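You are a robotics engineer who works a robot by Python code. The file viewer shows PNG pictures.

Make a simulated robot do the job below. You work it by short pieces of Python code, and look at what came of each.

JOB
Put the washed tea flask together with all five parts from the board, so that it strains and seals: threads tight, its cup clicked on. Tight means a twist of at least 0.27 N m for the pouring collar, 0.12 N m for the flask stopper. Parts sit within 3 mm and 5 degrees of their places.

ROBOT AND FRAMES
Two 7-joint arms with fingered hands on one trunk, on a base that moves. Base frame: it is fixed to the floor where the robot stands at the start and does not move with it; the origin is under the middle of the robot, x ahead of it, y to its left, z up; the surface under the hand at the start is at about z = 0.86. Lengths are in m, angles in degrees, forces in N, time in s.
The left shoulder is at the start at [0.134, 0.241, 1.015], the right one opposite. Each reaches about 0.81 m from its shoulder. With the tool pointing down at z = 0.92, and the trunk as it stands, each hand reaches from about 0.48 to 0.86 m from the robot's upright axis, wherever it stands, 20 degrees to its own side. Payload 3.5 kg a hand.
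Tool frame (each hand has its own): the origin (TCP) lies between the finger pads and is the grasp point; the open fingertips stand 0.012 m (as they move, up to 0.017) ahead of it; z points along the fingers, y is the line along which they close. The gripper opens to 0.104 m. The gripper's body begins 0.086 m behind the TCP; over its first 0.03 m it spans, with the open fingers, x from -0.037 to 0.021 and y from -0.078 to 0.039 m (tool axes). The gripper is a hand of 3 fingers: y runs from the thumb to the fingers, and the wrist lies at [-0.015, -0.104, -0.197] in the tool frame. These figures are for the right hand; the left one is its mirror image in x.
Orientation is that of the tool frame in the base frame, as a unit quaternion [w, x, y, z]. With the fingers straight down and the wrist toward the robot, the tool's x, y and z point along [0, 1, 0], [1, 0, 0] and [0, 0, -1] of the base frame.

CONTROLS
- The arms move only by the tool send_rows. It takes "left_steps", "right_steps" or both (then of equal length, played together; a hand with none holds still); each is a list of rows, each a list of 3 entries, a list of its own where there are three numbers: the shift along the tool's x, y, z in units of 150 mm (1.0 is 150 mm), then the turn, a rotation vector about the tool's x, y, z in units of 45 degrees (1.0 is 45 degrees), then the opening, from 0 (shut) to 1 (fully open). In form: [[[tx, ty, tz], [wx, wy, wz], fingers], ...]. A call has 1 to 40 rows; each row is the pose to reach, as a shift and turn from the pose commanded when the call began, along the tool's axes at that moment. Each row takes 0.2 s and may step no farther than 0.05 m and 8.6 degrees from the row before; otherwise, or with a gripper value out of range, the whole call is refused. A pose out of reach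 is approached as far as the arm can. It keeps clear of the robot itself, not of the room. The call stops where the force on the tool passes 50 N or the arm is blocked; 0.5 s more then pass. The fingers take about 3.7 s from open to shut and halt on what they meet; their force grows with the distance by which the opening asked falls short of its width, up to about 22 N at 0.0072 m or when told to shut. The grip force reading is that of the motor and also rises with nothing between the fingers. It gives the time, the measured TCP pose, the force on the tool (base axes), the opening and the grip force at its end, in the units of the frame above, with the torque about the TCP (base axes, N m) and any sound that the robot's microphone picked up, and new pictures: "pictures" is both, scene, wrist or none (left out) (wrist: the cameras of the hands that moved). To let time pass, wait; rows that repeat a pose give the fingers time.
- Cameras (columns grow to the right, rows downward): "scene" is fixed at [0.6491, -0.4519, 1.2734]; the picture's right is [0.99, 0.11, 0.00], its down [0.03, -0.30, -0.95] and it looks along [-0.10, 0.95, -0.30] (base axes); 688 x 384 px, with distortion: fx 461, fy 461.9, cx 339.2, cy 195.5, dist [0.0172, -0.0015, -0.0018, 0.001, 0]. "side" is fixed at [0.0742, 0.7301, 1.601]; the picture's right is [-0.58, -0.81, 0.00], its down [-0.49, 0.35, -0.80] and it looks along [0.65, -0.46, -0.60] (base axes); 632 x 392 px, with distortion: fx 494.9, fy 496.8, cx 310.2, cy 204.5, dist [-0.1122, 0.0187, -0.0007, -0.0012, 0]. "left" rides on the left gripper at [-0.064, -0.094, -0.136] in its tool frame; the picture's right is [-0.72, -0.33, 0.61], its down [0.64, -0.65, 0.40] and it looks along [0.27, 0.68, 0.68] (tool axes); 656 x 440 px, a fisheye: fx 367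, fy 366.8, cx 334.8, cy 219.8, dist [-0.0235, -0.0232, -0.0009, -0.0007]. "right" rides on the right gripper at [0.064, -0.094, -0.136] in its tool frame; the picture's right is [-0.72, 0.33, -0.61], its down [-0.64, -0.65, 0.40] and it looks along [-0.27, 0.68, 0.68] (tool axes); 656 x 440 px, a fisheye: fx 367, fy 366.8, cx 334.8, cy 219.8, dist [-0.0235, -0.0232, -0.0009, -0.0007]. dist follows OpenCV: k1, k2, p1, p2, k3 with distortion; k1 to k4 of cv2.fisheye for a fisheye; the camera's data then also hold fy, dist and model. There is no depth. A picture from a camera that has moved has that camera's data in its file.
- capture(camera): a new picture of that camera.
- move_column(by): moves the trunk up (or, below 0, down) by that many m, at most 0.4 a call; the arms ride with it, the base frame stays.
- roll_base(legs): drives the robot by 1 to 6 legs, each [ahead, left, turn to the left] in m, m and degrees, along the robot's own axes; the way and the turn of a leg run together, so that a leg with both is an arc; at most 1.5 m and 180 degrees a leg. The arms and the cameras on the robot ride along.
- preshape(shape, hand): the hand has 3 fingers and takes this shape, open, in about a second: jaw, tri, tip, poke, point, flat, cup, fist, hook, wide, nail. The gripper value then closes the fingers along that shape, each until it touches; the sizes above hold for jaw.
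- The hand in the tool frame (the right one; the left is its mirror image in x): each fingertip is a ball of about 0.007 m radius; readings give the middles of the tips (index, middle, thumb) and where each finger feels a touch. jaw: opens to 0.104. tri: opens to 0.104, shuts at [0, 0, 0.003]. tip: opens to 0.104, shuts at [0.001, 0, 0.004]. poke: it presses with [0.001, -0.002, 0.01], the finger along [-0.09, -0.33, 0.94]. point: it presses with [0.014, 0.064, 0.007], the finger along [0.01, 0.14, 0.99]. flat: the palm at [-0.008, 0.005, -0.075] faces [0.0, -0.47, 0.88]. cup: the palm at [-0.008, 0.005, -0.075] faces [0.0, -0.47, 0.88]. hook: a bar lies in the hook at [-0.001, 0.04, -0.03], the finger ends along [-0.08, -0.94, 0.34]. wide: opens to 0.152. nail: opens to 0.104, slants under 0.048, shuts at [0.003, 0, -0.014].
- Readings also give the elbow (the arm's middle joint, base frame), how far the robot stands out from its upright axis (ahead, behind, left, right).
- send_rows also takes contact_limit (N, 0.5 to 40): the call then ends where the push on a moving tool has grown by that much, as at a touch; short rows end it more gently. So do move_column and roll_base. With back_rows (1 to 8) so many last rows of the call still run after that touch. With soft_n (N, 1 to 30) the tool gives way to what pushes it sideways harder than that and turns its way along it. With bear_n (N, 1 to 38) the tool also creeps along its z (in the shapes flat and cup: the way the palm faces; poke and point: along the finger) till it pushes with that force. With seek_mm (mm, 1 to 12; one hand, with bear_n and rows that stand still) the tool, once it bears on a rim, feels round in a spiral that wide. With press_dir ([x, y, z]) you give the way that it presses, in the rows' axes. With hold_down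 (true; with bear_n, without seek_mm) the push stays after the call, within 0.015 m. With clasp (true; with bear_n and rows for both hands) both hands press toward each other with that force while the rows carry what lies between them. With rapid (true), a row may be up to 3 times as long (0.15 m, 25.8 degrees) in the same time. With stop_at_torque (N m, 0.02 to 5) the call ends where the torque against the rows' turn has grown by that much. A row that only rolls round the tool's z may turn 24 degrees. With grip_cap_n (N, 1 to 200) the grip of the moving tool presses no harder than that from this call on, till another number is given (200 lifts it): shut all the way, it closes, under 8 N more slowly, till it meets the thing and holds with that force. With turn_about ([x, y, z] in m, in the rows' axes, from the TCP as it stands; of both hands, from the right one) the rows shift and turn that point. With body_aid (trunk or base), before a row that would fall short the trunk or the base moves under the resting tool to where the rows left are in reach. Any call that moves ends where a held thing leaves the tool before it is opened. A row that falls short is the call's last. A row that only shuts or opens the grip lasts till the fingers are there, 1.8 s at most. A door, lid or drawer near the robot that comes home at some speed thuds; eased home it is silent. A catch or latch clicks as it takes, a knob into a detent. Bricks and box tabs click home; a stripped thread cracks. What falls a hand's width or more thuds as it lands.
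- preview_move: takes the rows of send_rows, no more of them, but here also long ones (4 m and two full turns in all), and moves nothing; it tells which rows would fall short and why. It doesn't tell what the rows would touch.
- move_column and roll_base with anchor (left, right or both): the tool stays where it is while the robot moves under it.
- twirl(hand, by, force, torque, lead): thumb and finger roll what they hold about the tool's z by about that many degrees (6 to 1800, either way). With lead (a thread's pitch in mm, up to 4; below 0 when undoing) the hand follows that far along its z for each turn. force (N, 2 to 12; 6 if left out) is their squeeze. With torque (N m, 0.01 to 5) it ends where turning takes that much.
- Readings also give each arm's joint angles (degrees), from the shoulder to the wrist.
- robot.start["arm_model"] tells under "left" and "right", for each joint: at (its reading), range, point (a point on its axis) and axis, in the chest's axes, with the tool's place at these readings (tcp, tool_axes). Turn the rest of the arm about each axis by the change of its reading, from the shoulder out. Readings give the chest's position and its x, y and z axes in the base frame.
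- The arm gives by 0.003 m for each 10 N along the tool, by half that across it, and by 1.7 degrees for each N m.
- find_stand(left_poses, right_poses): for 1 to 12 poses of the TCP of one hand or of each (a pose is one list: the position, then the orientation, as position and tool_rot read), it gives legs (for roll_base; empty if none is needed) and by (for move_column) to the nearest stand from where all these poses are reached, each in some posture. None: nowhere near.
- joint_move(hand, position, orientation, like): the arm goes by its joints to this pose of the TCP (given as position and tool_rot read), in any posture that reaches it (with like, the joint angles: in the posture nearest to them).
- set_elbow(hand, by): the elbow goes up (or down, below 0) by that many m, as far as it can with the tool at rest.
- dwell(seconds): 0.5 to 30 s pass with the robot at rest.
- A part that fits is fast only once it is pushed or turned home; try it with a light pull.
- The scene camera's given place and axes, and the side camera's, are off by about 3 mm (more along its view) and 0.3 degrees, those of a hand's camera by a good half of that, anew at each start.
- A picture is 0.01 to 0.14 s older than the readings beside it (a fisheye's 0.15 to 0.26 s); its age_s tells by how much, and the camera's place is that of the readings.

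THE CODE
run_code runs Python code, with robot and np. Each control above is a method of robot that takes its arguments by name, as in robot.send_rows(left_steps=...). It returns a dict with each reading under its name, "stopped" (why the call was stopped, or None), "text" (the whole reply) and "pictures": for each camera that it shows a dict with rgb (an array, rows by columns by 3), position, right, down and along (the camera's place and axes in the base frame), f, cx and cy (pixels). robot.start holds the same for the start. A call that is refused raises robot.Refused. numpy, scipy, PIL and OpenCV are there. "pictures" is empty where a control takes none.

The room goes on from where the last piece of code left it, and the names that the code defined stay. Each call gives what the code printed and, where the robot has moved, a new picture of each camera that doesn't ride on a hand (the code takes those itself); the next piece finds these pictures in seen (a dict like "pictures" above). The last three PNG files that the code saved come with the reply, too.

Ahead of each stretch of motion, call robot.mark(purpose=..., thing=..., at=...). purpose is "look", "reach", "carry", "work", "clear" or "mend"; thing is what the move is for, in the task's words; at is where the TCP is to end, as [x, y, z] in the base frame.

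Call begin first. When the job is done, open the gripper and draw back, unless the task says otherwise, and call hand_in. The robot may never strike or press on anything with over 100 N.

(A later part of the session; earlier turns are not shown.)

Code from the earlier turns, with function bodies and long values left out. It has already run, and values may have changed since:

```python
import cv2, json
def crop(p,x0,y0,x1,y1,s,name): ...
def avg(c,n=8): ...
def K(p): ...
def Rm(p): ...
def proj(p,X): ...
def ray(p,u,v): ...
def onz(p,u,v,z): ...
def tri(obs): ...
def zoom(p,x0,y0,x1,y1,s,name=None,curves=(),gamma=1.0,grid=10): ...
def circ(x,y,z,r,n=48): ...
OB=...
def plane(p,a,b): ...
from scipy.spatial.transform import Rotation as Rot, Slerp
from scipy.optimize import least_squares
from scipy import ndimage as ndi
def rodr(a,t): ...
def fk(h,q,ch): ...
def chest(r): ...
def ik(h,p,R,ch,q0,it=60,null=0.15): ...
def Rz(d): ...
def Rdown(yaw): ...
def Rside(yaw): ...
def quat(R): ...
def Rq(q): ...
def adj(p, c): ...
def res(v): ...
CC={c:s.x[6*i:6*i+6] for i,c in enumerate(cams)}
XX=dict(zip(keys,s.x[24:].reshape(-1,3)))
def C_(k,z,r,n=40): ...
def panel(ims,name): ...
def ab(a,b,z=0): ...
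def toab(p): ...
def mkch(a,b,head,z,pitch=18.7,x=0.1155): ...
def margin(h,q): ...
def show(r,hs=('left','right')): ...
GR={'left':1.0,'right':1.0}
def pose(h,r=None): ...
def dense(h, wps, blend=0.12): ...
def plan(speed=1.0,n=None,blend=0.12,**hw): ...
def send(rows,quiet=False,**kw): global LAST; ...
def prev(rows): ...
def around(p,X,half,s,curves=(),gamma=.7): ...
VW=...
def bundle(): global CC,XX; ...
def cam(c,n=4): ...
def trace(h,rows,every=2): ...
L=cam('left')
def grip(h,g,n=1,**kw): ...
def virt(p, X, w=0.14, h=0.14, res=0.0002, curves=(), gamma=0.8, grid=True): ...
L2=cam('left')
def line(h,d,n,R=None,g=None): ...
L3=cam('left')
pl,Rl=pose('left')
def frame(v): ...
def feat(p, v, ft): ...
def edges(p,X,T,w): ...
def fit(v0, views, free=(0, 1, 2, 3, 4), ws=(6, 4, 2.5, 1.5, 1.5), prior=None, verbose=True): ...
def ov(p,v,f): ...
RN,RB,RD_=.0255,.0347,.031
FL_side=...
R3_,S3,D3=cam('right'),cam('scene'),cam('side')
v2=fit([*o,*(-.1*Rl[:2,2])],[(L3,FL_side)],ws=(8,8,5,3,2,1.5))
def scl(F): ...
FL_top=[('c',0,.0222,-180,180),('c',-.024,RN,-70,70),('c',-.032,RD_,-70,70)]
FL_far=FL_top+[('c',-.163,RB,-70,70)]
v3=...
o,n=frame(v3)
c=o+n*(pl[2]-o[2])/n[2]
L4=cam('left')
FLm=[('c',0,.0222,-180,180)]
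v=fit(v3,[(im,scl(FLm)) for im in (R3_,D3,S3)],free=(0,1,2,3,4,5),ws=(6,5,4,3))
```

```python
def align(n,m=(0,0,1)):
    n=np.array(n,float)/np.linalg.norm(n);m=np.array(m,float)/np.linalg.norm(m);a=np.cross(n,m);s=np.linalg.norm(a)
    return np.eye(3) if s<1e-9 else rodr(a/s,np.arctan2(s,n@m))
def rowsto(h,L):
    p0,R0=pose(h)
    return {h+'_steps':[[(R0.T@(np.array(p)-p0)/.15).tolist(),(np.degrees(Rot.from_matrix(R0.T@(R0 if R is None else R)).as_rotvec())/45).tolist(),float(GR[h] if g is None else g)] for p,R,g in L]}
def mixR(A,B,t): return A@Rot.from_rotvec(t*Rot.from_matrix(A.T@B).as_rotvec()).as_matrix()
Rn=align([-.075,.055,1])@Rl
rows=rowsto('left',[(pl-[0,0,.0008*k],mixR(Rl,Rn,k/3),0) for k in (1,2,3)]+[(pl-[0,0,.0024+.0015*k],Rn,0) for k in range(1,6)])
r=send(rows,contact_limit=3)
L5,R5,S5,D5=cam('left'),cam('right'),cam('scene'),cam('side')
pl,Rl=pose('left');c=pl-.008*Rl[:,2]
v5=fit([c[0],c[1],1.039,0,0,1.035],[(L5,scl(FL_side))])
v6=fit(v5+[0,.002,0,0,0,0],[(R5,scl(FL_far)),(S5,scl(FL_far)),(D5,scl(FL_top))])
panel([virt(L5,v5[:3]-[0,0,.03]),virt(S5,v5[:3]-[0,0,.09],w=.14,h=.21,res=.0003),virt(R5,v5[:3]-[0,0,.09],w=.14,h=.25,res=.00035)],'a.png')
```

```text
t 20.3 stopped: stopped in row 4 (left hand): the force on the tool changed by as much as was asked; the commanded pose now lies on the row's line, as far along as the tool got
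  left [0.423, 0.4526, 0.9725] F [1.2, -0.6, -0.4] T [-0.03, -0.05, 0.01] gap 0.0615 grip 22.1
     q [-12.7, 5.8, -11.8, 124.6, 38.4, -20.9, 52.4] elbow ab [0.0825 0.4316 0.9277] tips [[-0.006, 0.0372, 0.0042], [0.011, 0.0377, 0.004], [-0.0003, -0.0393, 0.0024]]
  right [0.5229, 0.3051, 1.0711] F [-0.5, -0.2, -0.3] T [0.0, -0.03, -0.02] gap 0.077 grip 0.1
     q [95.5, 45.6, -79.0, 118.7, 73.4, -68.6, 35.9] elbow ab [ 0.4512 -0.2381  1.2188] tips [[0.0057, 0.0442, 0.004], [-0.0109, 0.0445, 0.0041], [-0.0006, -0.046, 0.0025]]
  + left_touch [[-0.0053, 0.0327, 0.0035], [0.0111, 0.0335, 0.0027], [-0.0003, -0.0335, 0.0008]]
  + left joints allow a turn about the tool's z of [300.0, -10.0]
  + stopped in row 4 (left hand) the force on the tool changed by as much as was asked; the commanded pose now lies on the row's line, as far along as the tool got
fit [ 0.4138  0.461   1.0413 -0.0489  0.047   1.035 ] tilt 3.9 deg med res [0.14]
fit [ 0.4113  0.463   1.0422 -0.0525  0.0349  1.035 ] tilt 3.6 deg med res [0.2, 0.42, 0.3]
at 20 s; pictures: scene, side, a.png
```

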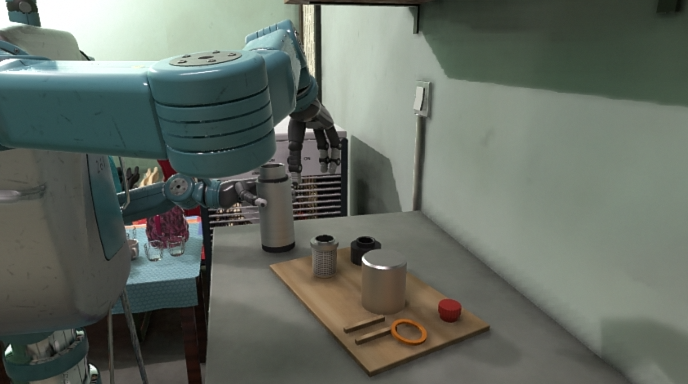

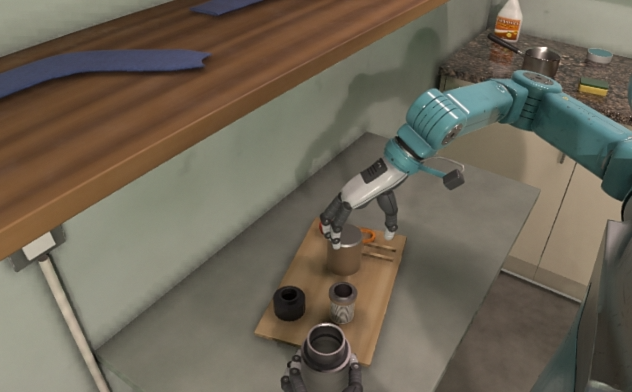

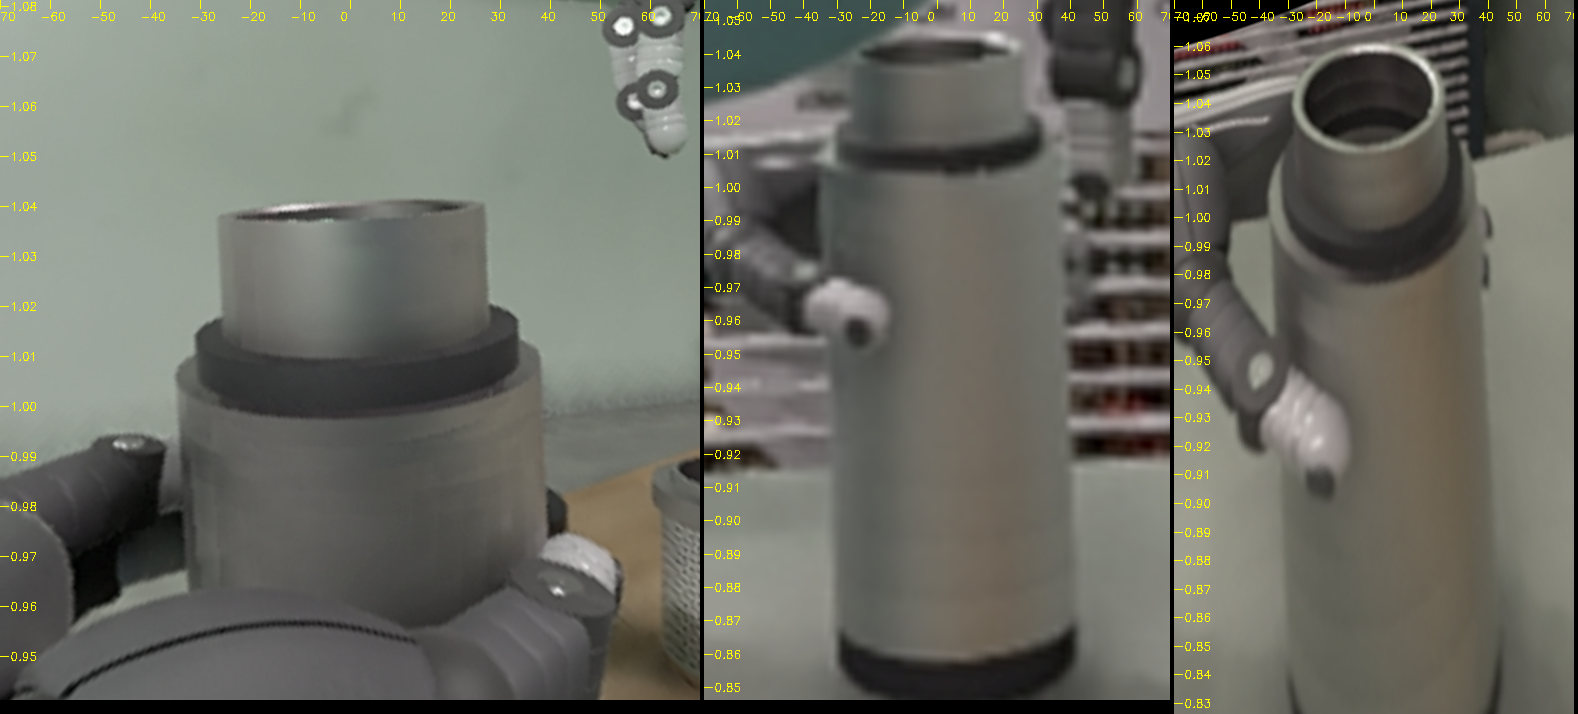

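```python
robot.mark(purpose='carry',thing='tea flask',at=(pl+[.0056,-.0042,-.004]).tolist())
r=send(line('left',[.0056,-.0044,-.004],4),contact_limit=8)
def flaskfit(pics=True):
    global L5,R5,S5,D5,pl,Rl,v5,v6
    L5,R5,S5,D5=cam('left'),cam('right'),cam('scene'),cam('side')
    pl,Rl=pose('left');c=pl-.008*Rl[:,2]
    v5=fit([c[0],c[1],1.039,0,0,1.035],[(L5,scl(FL_side))])
    v6=fit(v5+[-.002,.002,0,0,0,0],[(R5,scl(FL_far)),(S5,scl(FL_far)),(D5,scl(FL_top))])
    panel([virt(L5,v5[:3]-[0,0,.03]),virt(S5,v5[:3]-[0,0,.09],w=.14,h=.21,res=.0003),virt(R5,v5[:3]-[0,0,.09],w=.14,h=.25,res=.00035)],'a.png')
flaskfit()
```

```text
t 21.6 stopped: None
  left [0.4289, 0.4474, 0.9698] F [0.4, -1.5, 2.3] T [0.05, 0.0, -0.01] gap 0.0615 grip 21.6
     q [-12.1, 4.8, -12.5, 123.4, 37.6, -20.6, 52.0] elbow ab [0.0854 0.4275 0.9268] tips [[-0.006, 0.0372, 0.0042], [0.011, 0.0377, 0.004], [-0.0003, -0.0393, 0.0024]]
  right [0.5227, 0.3051, 1.0712] F [0.0, -0.2, -0.4] T [-0.02, -0.01, 0.0] gap 0.077 grip 0.1
     q [95.5, 45.6, -79.0, 118.7, 73.4, -68.6, 35.9] elbow ab [ 0.4512 -0.2381  1.2188] tips [[0.0057, 0.0442, 0.004], [-0.0109, 0.0445, 0.0041], [-0.0006, -0.046, 0.0025]]
  + left_touch [[-0.0057, 0.0333, 0.0036], [0.011, 0.033, 0.0027], [0.0002, -0.0342, 0.0007]]
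  + left joints allow a turn about the tool's z of [300.0, -10.0]
fit [ 0.4218  0.4532  1.0405 -0.0003  0.0046  1.035 ] tilt 0.3 deg med res [0.21]
fit [ 0.4195  0.4553  1.0407 -0.0057 -0.0074  1.035 ] tilt 0.5 deg med res [0.23, 0.31, 0.29]
at 22 s; pictures: scene, side, a.png
```

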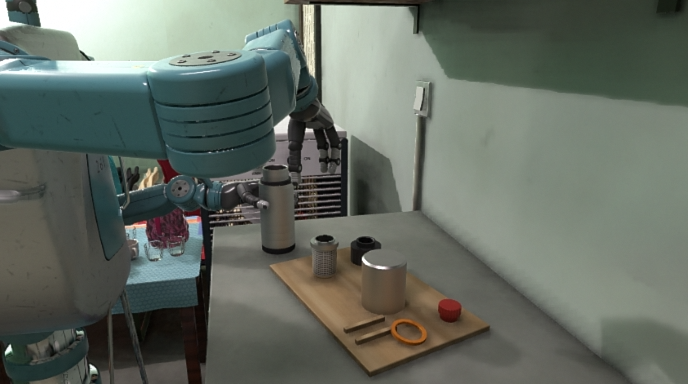

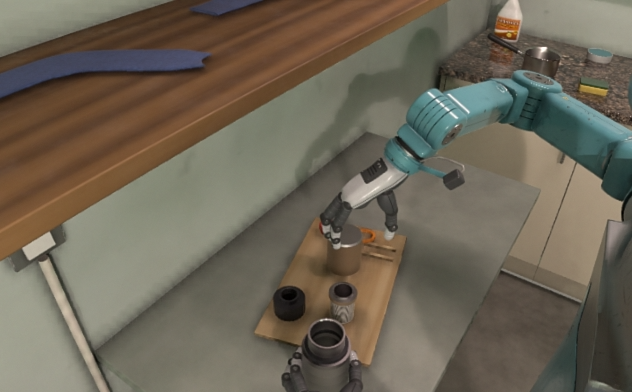

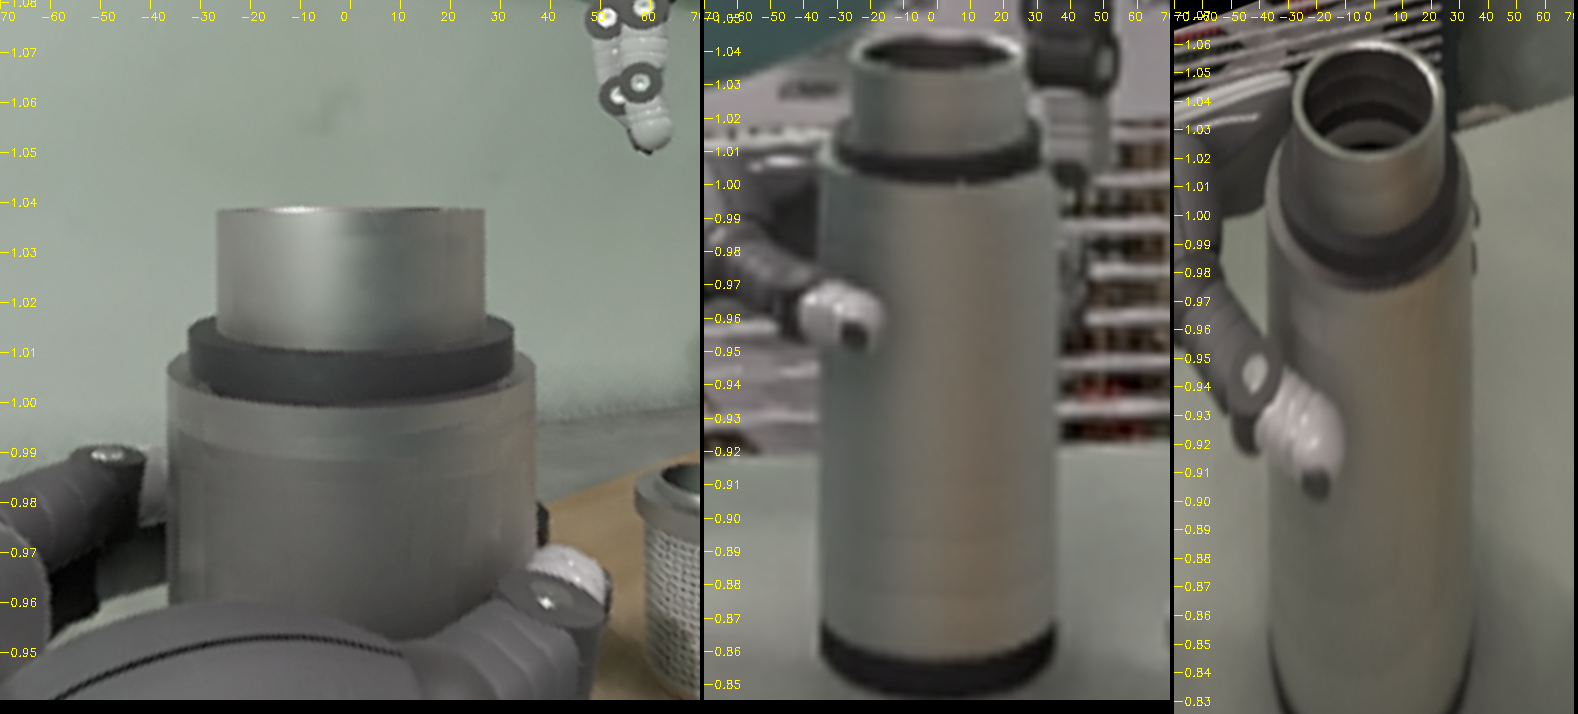

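```python
def vpt(p,X,lat,z):
    X=np.array(X,float);d=X-p['position'];d[2]=0;d/=np.linalg.norm(d);e=np.array([d[1],-d[0],0]);Y=X+lat*e;Y[2]=z;return Y
OB['flask2']={'l5':tuple(proj(L5,vpt(L5,v5[:3],.0002,1.0387))[0])}
for nm,im in (('r5',R5),('side',D5),('scene',S5)):
    v=fit([*v6[:3],0,0,1.035],[(im,scl(FLm))],free=(0,1,2,5),prior=(.003,.003,.003,.1),ws=(6,5,4,3));OB['flask2'][nm]=tuple(proj(im,v[:3])[0])
VW['l5']=('left',avg('left',1));VW['r5']=('right',avg('right',1))
Lraw=adj(L,-CC['left']);VW['l4']=('left',Lraw);OB['flask']['l4']=tuple(proj(L,vpt(L,[.6758,.6099,1.0],.0026,1.0377))[0])
v=fit([*XX['strainer'],0,0,1],[(R5,scl([('c',0,.0165,-180,180)]))],free=(0,1,2,5),prior=(.003,.003,.003,.1));OB['strainer']['r5']=tuple(proj(R5,v[:3])[0])
v=fit([*XX['strainer']-[0,.002,0],0,0,1],[(L5,scl([('c',0,.0165,-180,180)]))],free=(0,1,2,5),prior=(.003,.003,.003,.1),ws=(4,3,2,2));OB['strainer']['l5']=tuple(proj(L5,v[:3])[0])
bundle()
L5=cam('left',8);R5=cam('right',8)
panel([virt(L5,XX['strainer']-[0,0,.035],w=.09,h=.11,res=.00012,gamma=.7),virt(R5,XX['strainer']-[0,0,.035],w=.09,h=.2,res=.0002,gamma=.7)],'a.png')
```

```text
fit [0.4194 0.4554 1.0407 0.     0.     1.0343] tilt 0.0 deg med res [0.2]
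fit [0.4198 0.4554 1.0408 0.     0.     1.0432] tilt 0.0 deg med res [0.1]
fit [0.4209 0.4553 1.039  0.     0.     0.9625] tilt 0.0 deg med res [0.15]
fit [0.5403 0.3263 0.9416 0.     0.     1.0411] tilt 0.0 deg med res [0.32]
fit [0.5405 0.3235 0.9409 0.     0.     1.0128] tilt 0.0 deg med res [0.17]
flask [0.676  0.6084 1.0391] {'scene': [0.4, 0.0], 'side': [0.0, 0.1], 'r3': [-0.2, 0.0], 'l3': [0.3, -0.2], 'l4': [0.0, -0.1]}
strainer [0.5402 0.3238 0.9418] {'scene': [-0.1, 0.1], 'side': [0.2, -0.0], 'left': [0.1, 0.2], 'right': [0.1, -0.7], 'r3': [-0.1, -0.2], 'l3': [-0.3, -0.1], 'r5': [-0.2, 0.4], 'l5': [0.1, 0.1]}
collar [0.6126 0.3937 0.9122] {'scene': [0.0, 0.1], 'side': [-0.1, -0.1], 'left': [0.3, 0.3], 'right': [0.1, 0.0], 'r3': [0.1, -0.2], 'l3': [0.1, -0.2]}
cup [0.6501 0.2312 0.9522] {'scene': [-0.0, 0.2], 'side': [0.1, -0.0], 'left': [0.1, -0.1], 'right': [-0.2, -0.2]}
stopper [0.7533 0.1984 0.8929] {'scene': [-0.0, -0.0], 'side': [-0.1, 0.2], 'right': [-0.0, 0.1], 'r2': [0.2, -0.0]}
ring [0.6887 0.1436 0.8776] {'scene': [-0.2, 0.0], 'left': [-0.3, -0.0], 'right': [0.1, 0.0], 'r2': [-0.1, 0.1]}
b1 [0.6356 0.0591 0.8685] {'scene': [0.0, -0.1], 'side': [0.3, 0.2], 'left': [0.3, 0.2], 'right': [0.5, -0.0], 'r2': [0.1, -0.5]}
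b2 [0.8135 0.185  0.8688] {'scene': [-0.0, -0.2], 'side': [-0.3, 0.0], 'left': [-0.1, -0.2], 'right': [-0.3, 0.2], 'r2': [0.0, 0.4]}
b3 [0.4271 0.3504 0.8687] {'scene': [0.2, 0.1], 'side': [-0.0, -0.2], 'r3': [-0.3, 0.2], 'r2': [-0.3, -0.1], 'left': [-0.5, -0.1]}
b4 [0.6056 0.4779 0.869 ] {'side': [-0.4, -0.2], 'right': [0.2, 0.5], 'r3': [0.0, 0.0], 'l3': [-0.3, 0.1], 'left': [0.2, 0.1]}
flask2 [0.4202 0.4538 1.0399] {'l5': [-0.0, -0.0], 'r5': [0.1, 0.1], 'side': [0.1, 0.0], 'scene': [-0.3, -0.2]}
{'scene': array([ 0.003 , -0.0025,  0.    , -0.001 ,  0.0009,  0.0035]), 'side': array([ 0.0006, -0.0003, -0.0023,  0.0012, -0.0008, -0.0009]), 'left': array([ 0.0011,  0.0003,  0.0005, -0.0004, -0.0016,  0.0007]), 'right': array([ 0.0019, -0.0035,  0.0008, -0.0008, -0.0007,  0.0018])} 41.15271016546789
[0.0015 0.0015 0.0015 0.0013 0.0014 0.0016 0.0013 0.0014 0.0016 0.0014 0.0013 0.0014 0.0013 0.0013 0.001  0.0006 0.0005 0.0008 0.0013 0.0012 0.0011
 0.0006 0.0006 0.0007 0.001  0.0006 0.0006 0.0007 0.0004 0.0006]
at 22 s; pictures: a.png
```

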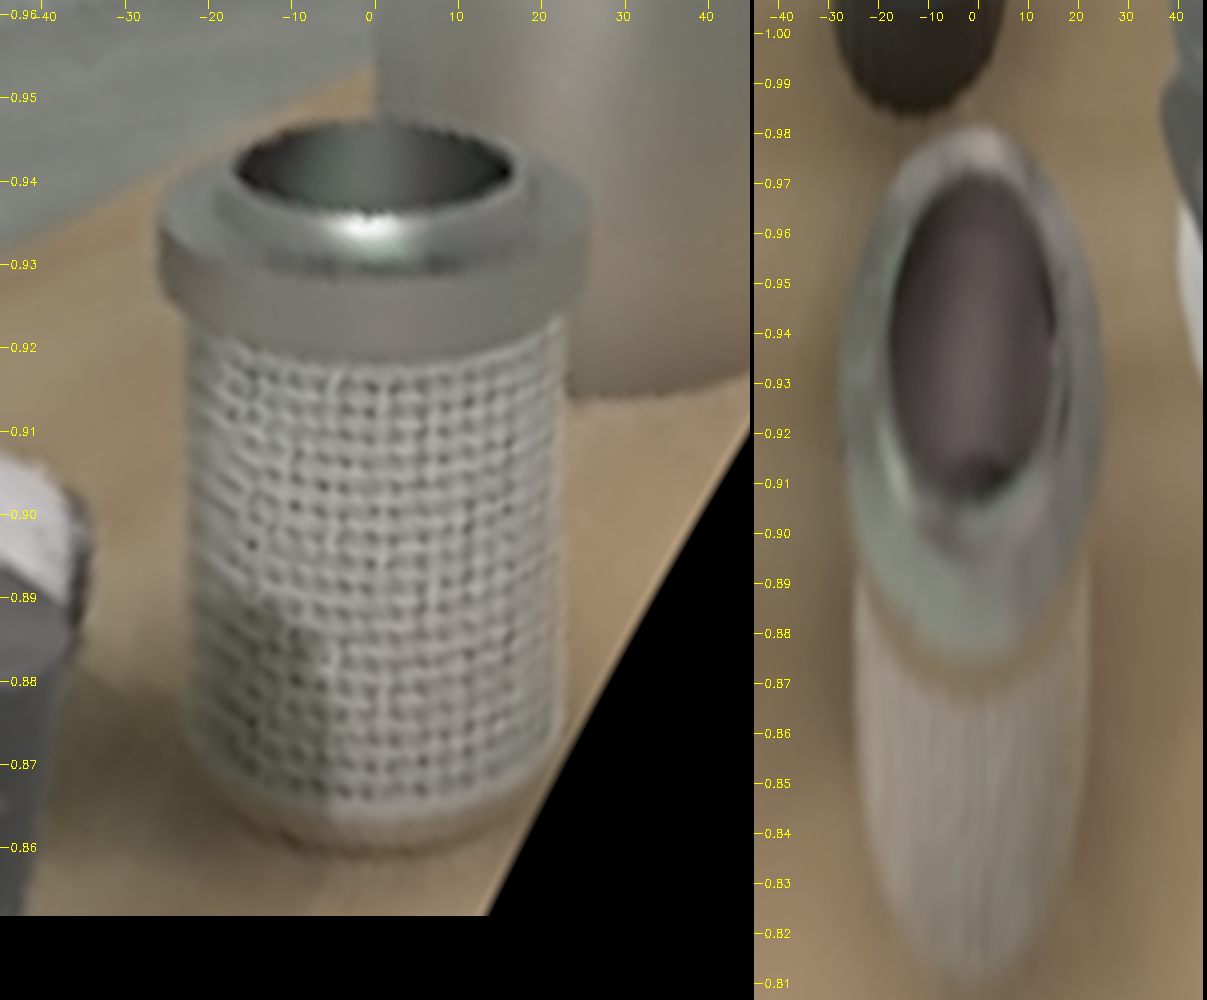

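```python
Rs=Rdown(65);OFF=np.array([-.002,-.0007,0])
g=np.r_[XX['strainer'][:2],.9352]-Rs@OFF
robot.mark(purpose='reach',thing='tea strainer',at=g.tolist())
r=send(plan(right=[(g+[0,0,.05],Rs,.68),(g,Rs,.62)],speed=.6));print(g)
Lc,Rc=cam('left'),cam('right')
ST=[('c',0,.0168,-180,180)]
v=fit([*XX['strainer'],0,0],[(Rc,ST),(Lc,ST)],free=(0,1,2))
pr,Rr=pose('right');print('in tool',Rr.T@(v[:3]-pr))
panel([virt(Lc,XX['strainer']-[0,0,.02],w=.11,h=.12,res=.00016,gamma=.7),around(Rc,v[:3],95,4,ov(Rc,v,ST))],'a.png')
```

```text
t 23.7 stopped: None
  left [0.4287, 0.4475, 0.9697] F [1.1, -0.7, 2.8] T [0.05, -0.06, 0.02] gap 0.0615 grip 22.0
     q [-12.1, 4.8, -12.5, 123.5, 37.7, -20.6, 52.0] elbow ab [0.0855 0.4294 0.926 ] tips [[-0.006, 0.0372, 0.0042], [0.011, 0.0377, 0.004], [-0.0003, -0.0393, 0.0024]]
  right [0.5386, 0.3256, 0.9347] F [-0.4, 0.7, -0.1] T [-0.04, -0.01, -0.01] gap 0.0653 grip 0.0
     q [80.7, 41.6, -87.2, 110.8, 55.3, -55.5, 36.5] elbow ab [ 0.4524 -0.2174  1.1537] tips [[0.0058, 0.0392, 0.0036], [-0.0111, 0.0394, 0.0039], [0.0, -0.0403, 0.0026]]
  + left_touch [[-0.0064, 0.0335, 0.0036], [0.0113, 0.0338, 0.0031], [-0.0004, -0.0356, -0.0006]]
  + right joints allow a turn about the tool's z of [150.0, -180.0]
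[0.5387 0.3253 0.9352]
fit [0.5374 0.3235 0.9424 0.     0.    ] tilt 0.0 deg med res [0.46, 0.22]
in tool [ 0.0002 -0.0024 -0.0077]
at 24 s; pictures: scene, side, a.png
```

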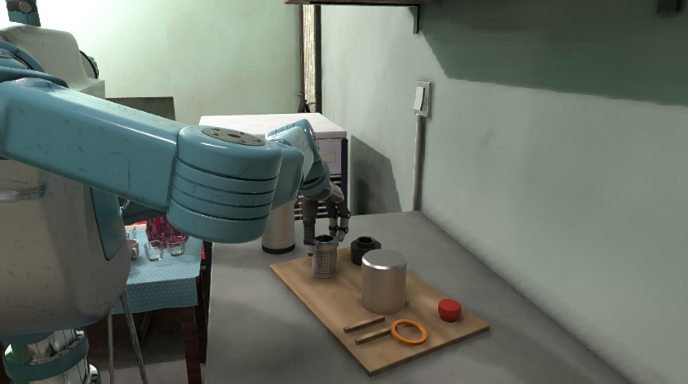

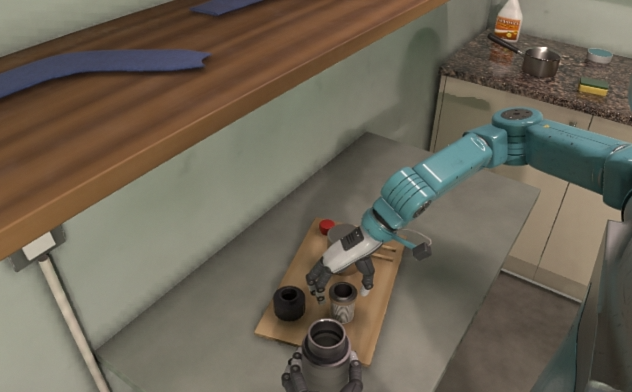

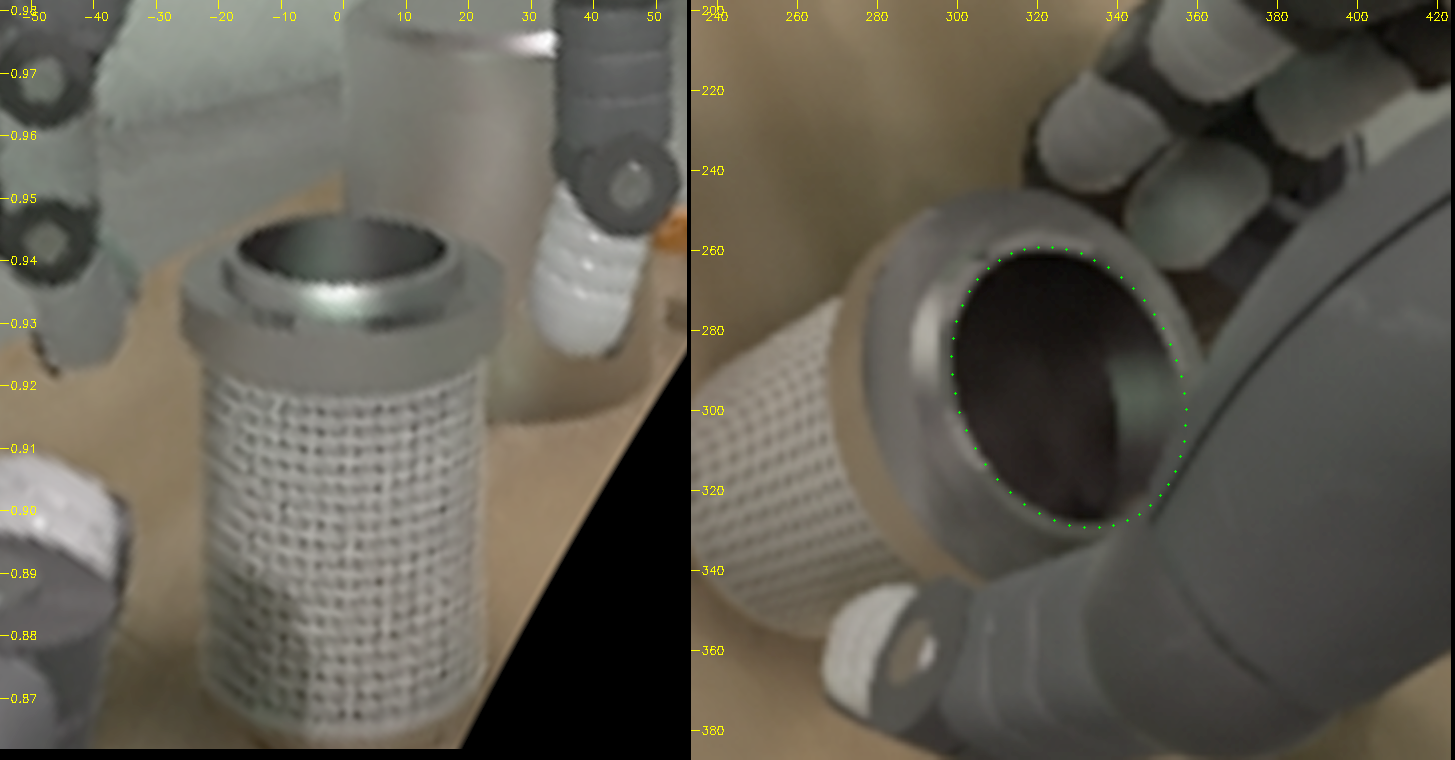

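```python
VW['r6']=('right',avg('right',1));v=fit([*v[:3],0,0,1],[(Rc,scl([('c',0,.0165,-150,130)]))],free=(0,1,2,5),prior=(.003,.003,.003,.1));OB['strainer']['r6']=tuple(proj(Rc,v[:3])[0])
r=send({'right_steps':[[[.001/.15,-.001/.15,0],[0,0,0],.57],[[.001/.15,-.001/.15,0],[0,0,0],0.0]]},grip_cap_n=8)
Lc,Rc=cam('left'),cam('right')
panel([virt(Lc,XX['strainer']-[0,0,.02],w=.11,h=.12,res=.00016,gamma=.7),around(Rc,v[:3],95,4)],'a.png')
bundle()
```

```text
fit [0.5371 0.3237 0.9423 0.     0.     0.9986] tilt 0.0 deg med res [0.11]
t 25.6 stopped: None
  left [0.4287, 0.4475, 0.9697] F [0.3, -1.3, 2.1] T [0.07, -0.05, -0.01] gap 0.0615 grip 22.1
     q [-12.1, 4.8, -12.5, 123.5, 37.7, -20.6, 52.0] elbow ab [0.0855 0.4294 0.926 ] tips [[-0.006, 0.0372, 0.0042], [0.011, 0.0377, 0.004], [-0.0003, -0.0393, 0.0024]]
  right [0.5384, 0.325, 0.9354] F [1.0, 0.2, -0.5] T [0.03, 0.02, -0.01] gap 0.0453 grip 8.1
     q [80.7, 41.7, -87.2, 111.0, 55.1, -55.6, 36.7] elbow ab [ 0.4524 -0.2174  1.1537] tips [[0.0061, 0.0294, 0.0044], [-0.0114, 0.0295, 0.0039], [0.0003, -0.032, 0.0027]]
  + left_touch [[-0.0061, 0.0332, 0.0032], [0.0114, 0.0334, 0.0033], [-0.0005, -0.0341, -0.0001]]
  + right_touch [[0.003, 0.0246, 0.0033], [-0.0087, 0.0237, 0.0044], [0.0008, -0.0263, 0.0031]]
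  + right joints allow a turn about the tool's z of [150.0, -180.0]
flask [0.676  0.6086 1.0391] {'scene': [0.4, 0.0], 'side': [0.1, 0.1], 'r3': [-0.2, 0.0], 'l3': [0.3, -0.2], 'l4': [-0.0, -0.1]}
strainer [0.5402 0.3239 0.9414] {'scene': [-0.1, 0.2], 'side': [0.2, 0.0], 'left': [0.1, 0.3], 'right': [0.1, -0.7], 'r3': [-0.3, -0.3], 'l3': [-0.3, 0.0], 'r5': [-0.4, 0.2], 'l5': [-0.0, 0.1], 'r6': [0.4, 0.1]}
collar [0.6126 0.3938 0.9121] {'scene': [0.0, 0.1], 'side': [-0.1, -0.1], 'left': [0.3, 0.3], 'right': [0.2, 0.0], 'r3': [0.1, -0.2], 'l3': [0.1, -0.2]}
cup [0.6501 0.2311 0.952 ] {'scene': [0.0, 0.2], 'side': [0.1, -0.1], 'left': [0.1, -0.1], 'right': [-0.2, -0.2]}
stopper [0.7534 0.1983 0.8928] {'scene': [-0.0, -0.0], 'side': [-0.1, 0.2], 'right': [-0.0, 0.1], 'r2': [0.2, -0.0]}
ring [0.6887 0.1435 0.8775] {'scene': [-0.2, 0.0], 'left': [-0.3, -0.1], 'right': [0.1, -0.0], 'r2': [-0.1, 0.1]}
b1 [0.6356 0.0589 0.8684] {'scene': [0.1, -0.1], 'side': [0.3, 0.2], 'left': [0.3, 0.1], 'right': [0.5, -0.1], 'r2': [0.0, -0.5]}
b2 [0.8136 0.1849 0.8686] {'scene': [-0.0, -0.2], 'side': [-0.3, 0.0], 'left': [-0.1, -0.2], 'right': [-0.3, 0.2], 'r2': [0.1, 0.4]}
b3 [0.4269 0.3505 0.8686] {'scene': [0.2, 0.0], 'side': [0.0, -0.2], 'r3': [-0.3, 0.1], 'r2': [-0.3, 0.1], 'left': [-0.5, -0.1]}
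b4 [0.6055 0.4781 0.8689] {'side': [-0.4, -0.1], 'right': [0.3, 0.6], 'r3': [0.0, -0.0], 'l3': [-0.3, 0.2], 'left': [0.2, 0.1]}
flask2 [0.4201 0.454  1.0398] {'l5': [-0.0, -0.0], 'r5': [0.1, 0.2], 'side': [0.1, 0.0], 'scene': [-0.3, -0.2]}
{'scene': array([ 0.0028, -0.0023, -0.0001, -0.0009,  0.0011,  0.0032]), 'side': array([ 0.0006, -0.0006, -0.0023,  0.0009, -0.0007, -0.0013]), 'left': array([ 0.0015,  0.0003,  0.0001, -0.0006, -0.0017,  0.0004]), 'right': array([ 0.0016, -0.0018,  0.0007,  0.0003, -0.0004,  0.0016])} 51.897201115018255
[0.0015 0.0015 0.0015 0.0013 0.0014 0.0016 0.0013 0.0014 0.0016 0.0014 0.0013 0.0014 0.0013 0.0013 0.001  0.0006 0.0005 0.0008 0.0012 0.0012 0.001
 0.0006 0.0005 0.0007 0.001  0.0006 0.0006 0.0007 0.0004 0.0006]
at 26 s; pictures: scene, side, a.png
```

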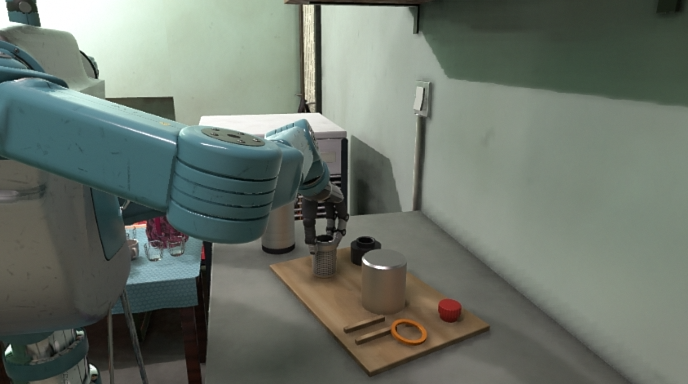

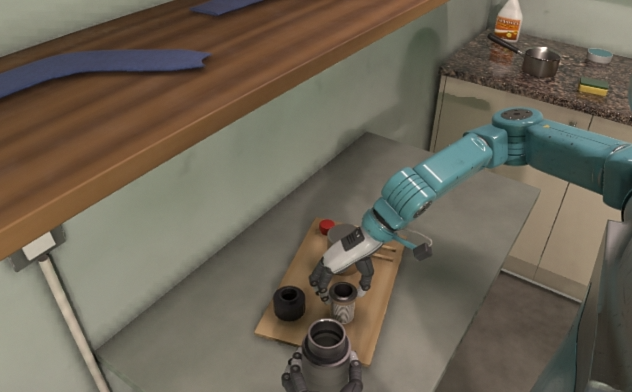

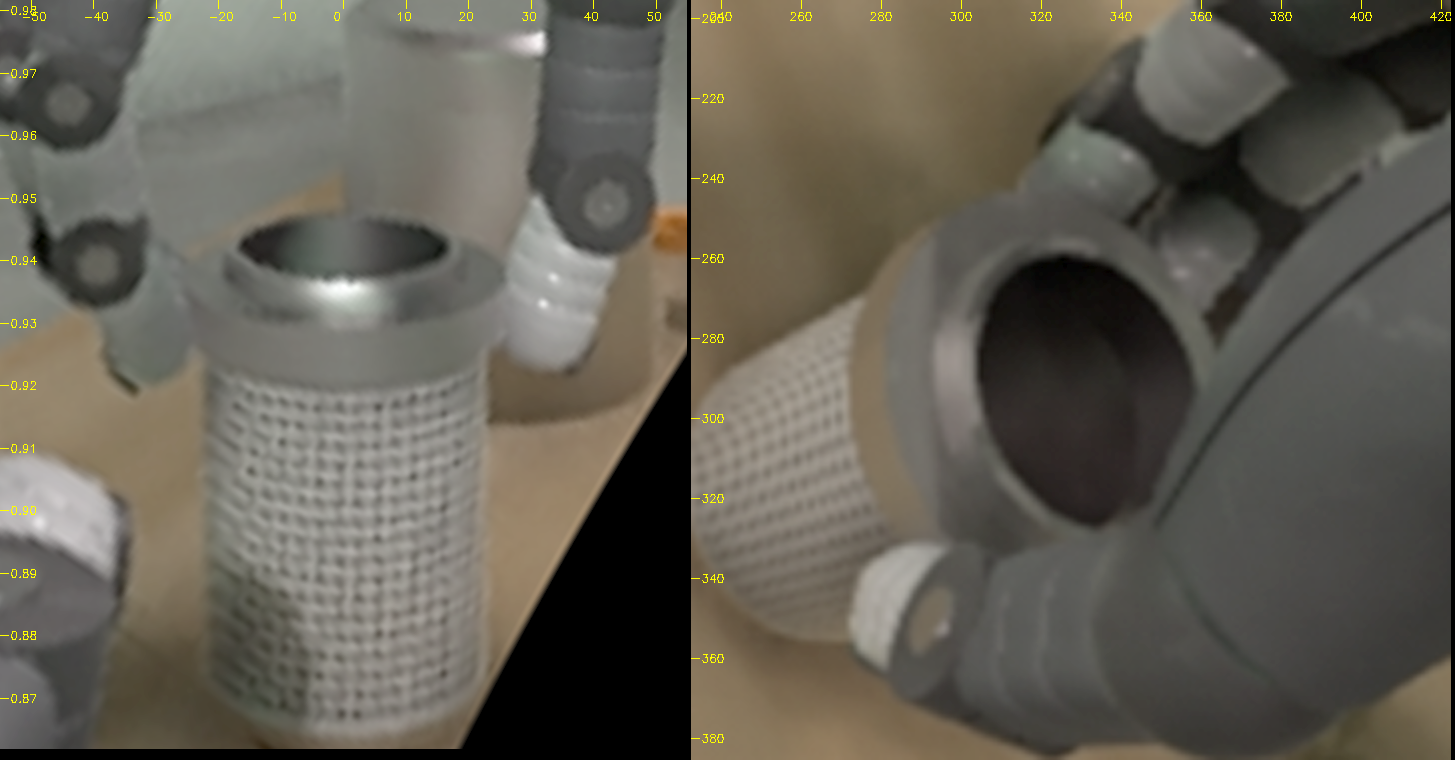

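```python
FP=np.array([.4201,.454,1.0395]);pr,Rr=pose('right')
hov=np.r_[FP[:2],1.119]-Rs@np.array([-.002,-.001,0])
robot.mark(purpose='carry',thing='tea strainer',at=[*hov[:2],1.047])
def mid(a,b,t,z): return np.r_[(a+(b-a)*t)[:2],z]
rows=plan(right=[(pr+[0,0,.05],Rs,0),(mid(pr,hov,.3,1.115),Rs,0),(mid(pr,hov,.75,1.135),Rs,0),(hov,Rs,0)],speed=.6)
trace('right',rows,3)
r=send(rows)
Lc,Rc,Dc=cam('left'),cam('right'),cam('side')
pr,Rr=pose('right')
panel([virt(Lc,FP+[0,0,.025],w=.11,h=.15,res=.00018,gamma=.7),zoom(Rc,120,200,400,440,3,gamma=.7,grid=20)],'a.png')
```

```text
0 [0.6162 0.1256 0.9389] [ 81.  42. -86. 111.  56. -56.  36.] 0.000 el [ 0.4536 -0.2201  1.1536] wr [0.5538 0.0407 1.1362]
3 [0.6155 0.1273 0.9851] [ 84.  42. -82. 113.  61. -62.  35.] 0.000 el [ 0.4572 -0.2203  1.1703] wr [0.553  0.0424 1.1824]
6 [0.6065 0.1486 1.0464] [ 90.  38. -77. 114.  67. -70.  37.] 0.000 el [ 0.471  -0.2023  1.1966] wr [0.544  0.0638 1.2437]
9 [0.5963 0.1727 1.1061] [ 97.  33. -74. 112.  73. -76.  40.] 0.000 el [ 0.4833 -0.1771  1.2287] wr [0.5338 0.0878 1.3034]
12 [0.5738 0.2261 1.129 ] [101.  23. -75. 109.  73. -79.  47.] 0.000 el [ 0.4971 -0.1277  1.2501] wr [0.5113 0.1412 1.3263]
15 [0.5521 0.2776 1.1234] [103.  14. -77. 105.  70. -79.  53.] 0.000 el [ 0.5027 -0.0796  1.2576] wr [0.4895 0.1927 1.3207]
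17 [0.5473 0.2889 1.119 ] [103.  12. -78. 105.  70. -79.  54.] 0.000 el [ 0.503  -0.0693  1.2585] wr [0.4848 0.204  1.3163]
t 29.5 stopped: None
  left [0.4286, 0.4475, 0.9697] F [1.3, 0.1, 2.5] T [0.07, -0.05, -0.02] gap 0.0615 grip 21.8
     q [-12.1, 4.8, -12.5, 123.4, 37.7, -20.5, 52.0] elbow ab [0.0834 0.4298 0.9268] tips [[-0.006, 0.0372, 0.0042], [0.011, 0.0377, 0.004], [-0.0003, -0.0393, 0.0024]]
  right [0.4171, 0.455, 1.1179] F [-0.6, 0.0, -0.3] T [0.03, 0.02, -0.04] gap 0.0453 grip 7.8
     q [103.5, 12.0, -79.0, 104.9, 69.9, -78.1, 54.6] elbow ab [ 0.5041 -0.0713  1.2589] tips [[0.0061, 0.0294, 0.0044], [-0.0114, 0.0295, 0.0039], [-0.0004, -0.0318, 0.0025]]
  + left_touch [[-0.0064, 0.0328, 0.0029], [0.0104, 0.0331, 0.0026], [0.001, -0.0345, -0.0001]]
  + right_touch [[0.0041, 0.0239, 0.0035], [-0.0092, 0.0235, 0.0039], [0.0, -0.0261, 0.0028]]
  + right joints allow a turn about the tool's z of [110.0, -120.0]
at 30 s; pictures: scene, side, a.png
```

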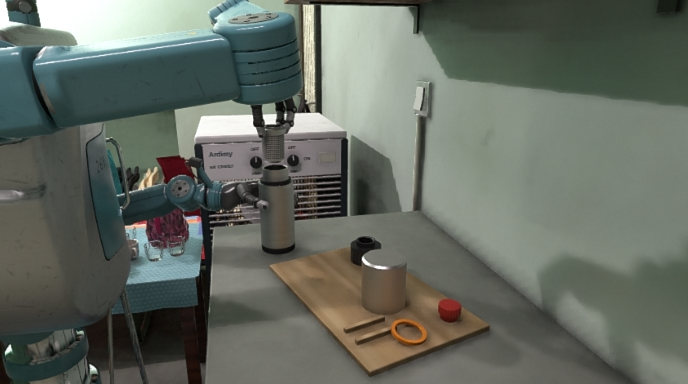

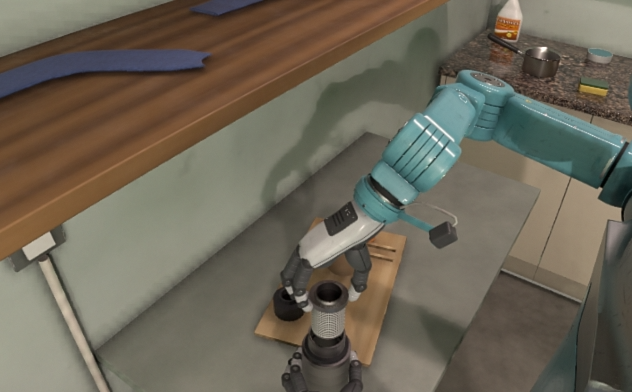

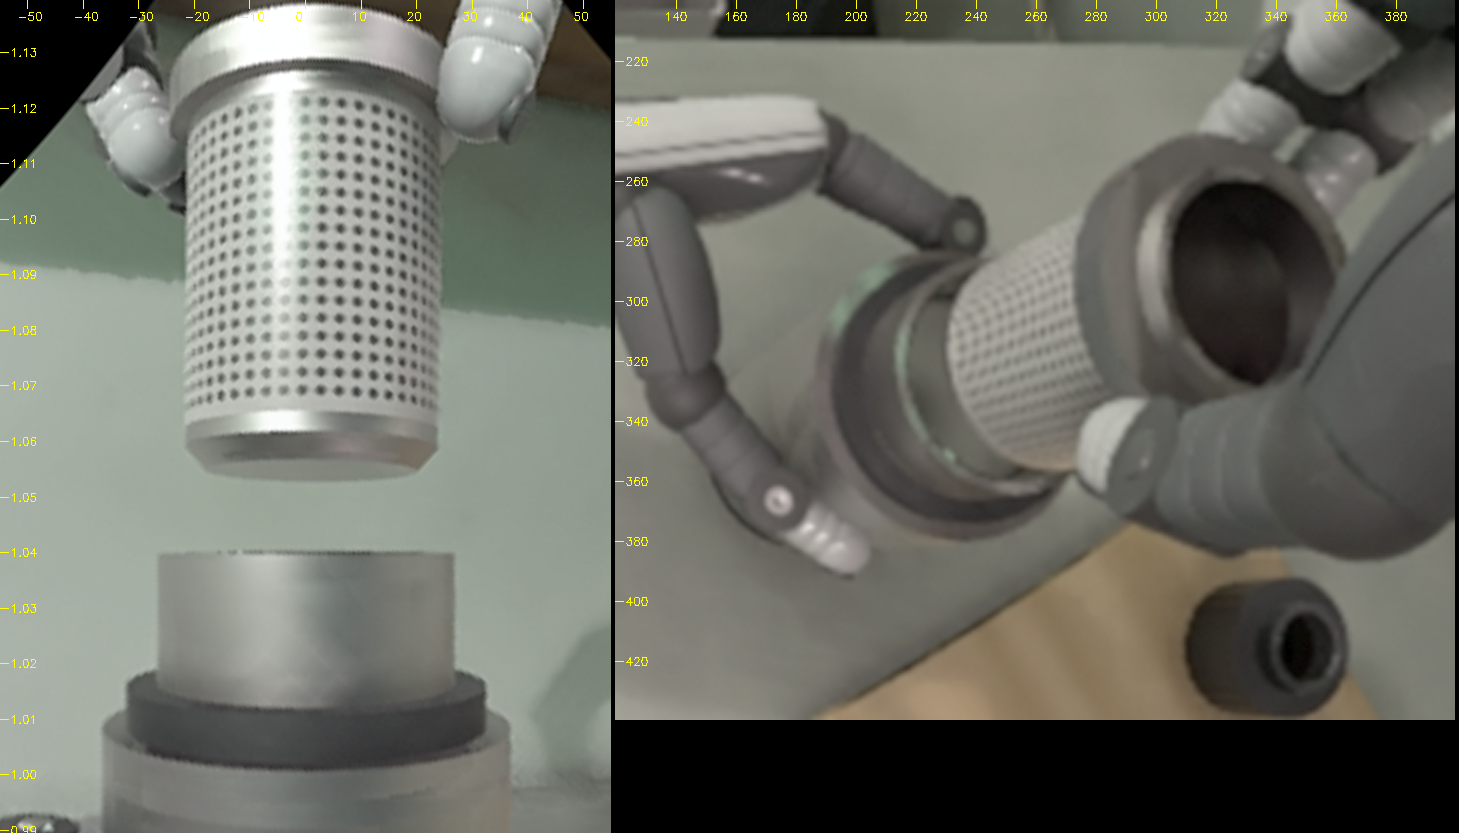

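```python
Sc=cam('scene',8)
RN,RB,RD_=.0263,.0358,.032
FLs=[('s',-.002,-.021,RN,1),('s',-.002,-.021,RN,-1),('s',-.035,-.06,RB,1),('s',-.035,-.046,RB,-1),('c',-.0248,RN,-70,70),('c',-.033,RD_,-70,70)]
FLr=[('c',-.0248,RN,-70,70),('c',-.033,RD_,-80,80),('c',-.033,RB,-90,90)]
vf=fit([*FP,0,0],[(Lc,FLs),(Sc,FLs),(Rc,FLr)],free=(0,1,2),ws=(3,2,1.5))
for im,F in ((Lc,FLs),(Sc,FLs),(Rc,FLr)): fit(vf,[(im,F)],free=(0,1),ws=(3,2,1.5),prior=(.002,.002))
# strainer, origin at its bottom
STs=[('s',.007,.05,.0225,1),('s',.007,.05,.0225,-1)]
STr=[('c',.0715,.0165,-150,130),('c',.005,.0225,-60,60),('s',.008,.04,.0225,1),('s',.008,.04,.0225,-1)]
vs=fit([.419,.453,1.055,0,0],[(Lc,STs+[('c',0,.0185,110,250)]),(Sc,STs),(Rc,STr)],ws=(4,3,2,1.5))
for im,F in ((Lc,STs),(Sc,STs),(Rc,STr)): fit(vs,[(im,F)],free=(0,1),ws=(3,2,1.5),prior=(.002,.002))
panel([virt(Sc,FP+[0,0,.025],w=.11,h=.15,res=.00018,gamma=.7,curves=ov(Sc,vs,STs)+ov(Sc,vf,FLs)),zoom(Rc,160,220,380,400,4,gamma=.7,grid=20,curves=ov(Rc,vs,STr)+ov(Rc,vf,FLr))],'a.png')
```

```text
fit [0.4204 0.4539 1.0408 0.     0.    ] tilt 0.0 deg med res [0.16, 0.29, 0.54]
fit [0.4202 0.4539 1.0408 0.     0.    ] tilt 0.0 deg med res [0.15]
fit [0.4205 0.4554 1.0408 0.     0.    ] tilt 0.0 deg med res [0.28]
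fit [0.4211 0.4533 1.0408 0.     0.    ] tilt 0.0 deg med res [0.38]
fit [ 0.4197  0.4525  1.0539 -0.0088  0.0329] tilt 1.9 deg med res [0.46, 0.32, 0.23]
fit [ 0.4247  0.4519  1.0539 -0.0088  0.0329] tilt 1.9 deg med res [0.51]
fit [ 0.4192  0.4527  1.0539 -0.0088  0.0329] tilt 1.9 deg med res [0.3]
fit [ 0.4197  0.4527  1.0539 -0.0088  0.0329] tilt 1.9 deg med res [0.29]
at 30 s; pictures: a.png
```

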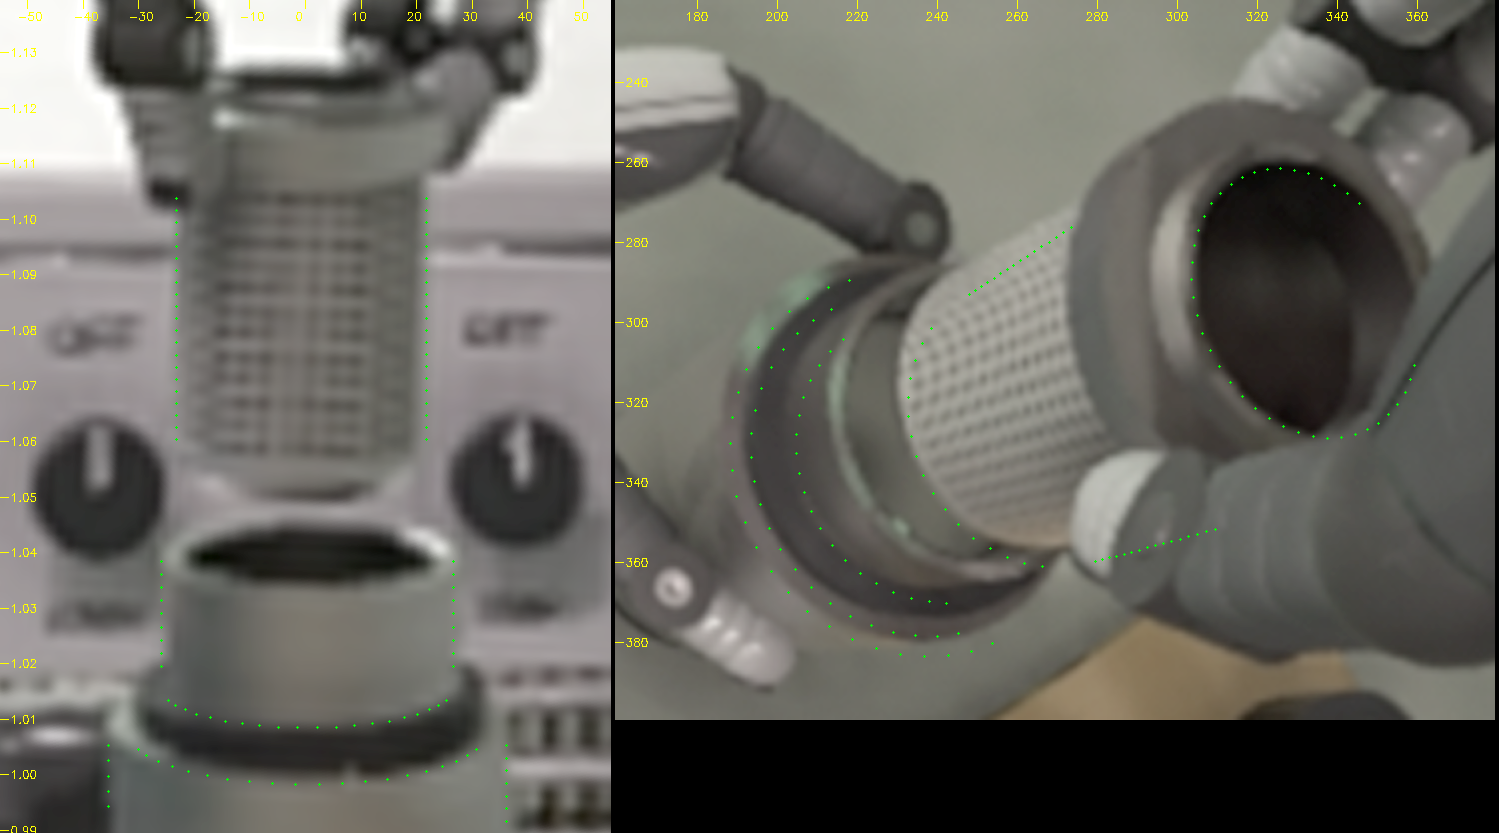

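```python
pr,Rr=pose('right');t=pr+[.0012,.001,0]
rows=rowsto('right',[(np.r_[t[:2],z],None,0) for z in list(np.arange(pr[2]-.005,1.052,-.005))+[1.050,1.048,1.046,1.044,1.042]])
r=send(rows,contact_limit=3)
Lc,Rc=cam('left'),cam('right')
panel([virt(Lc,FP+[0,0,.01],w=.11,h=.12,res=.00016,gamma=.7),zoom(Rc,180,200,400,420,3,gamma=.7,grid=20)],'a.png')
```

```text
t 33.8 stopped: stopped in row 18 (right hand): the force on the tool changed by as much as was asked; the commanded pose now lies on the row's line, as far along as the tool got
  left [0.4285, 0.4475, 0.9696] F [0.9, -0.6, 1.3] T [-0.02, 0.04, 0.0] gap 0.0615 grip 21.8
     q [-12.2, 4.8, -12.5, 123.4, 37.7, -20.6, 52.0] elbow ab [0.084  0.4273 0.9255] tips [[-0.0068, 0.0372, 0.0045], [0.011, 0.0377, 0.004], [-0.0003, -0.0393, 0.0024]]
  right [0.4185, 0.4573, 1.0469] F [0.4, 0.4, 1.8] T [-0.02, -0.03, 0.02] gap 0.0456 grip 8.5
     q [96.5, 13.0, -85.6, 107.4, 60.6, -72.9, 57.8] elbow ab [ 0.506  -0.0737  1.2233] tips [[0.0061, 0.0294, 0.0044], [-0.0101, 0.03, 0.0026], [-0.0004, -0.0318, 0.0025]]
  + left_touch [[-0.0069, 0.0329, 0.0031], [0.011, 0.0327, 0.0026], [-0.0003, -0.0352, 0.0]]
  + right_touch [[0.0044, 0.0242, 0.0041], [-0.0099, 0.024, 0.0036], [-0.0001, -0.0268, 0.0031]]
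  + right joints allow a turn about the tool's z of [110.0, -130.0]
  + stopped in row 18 (right hand) the force on the tool changed by as much as was asked; the commanded pose now lies on the row's line, as far along as the tool got
at 34 s; pictures: scene, side, a.png
```

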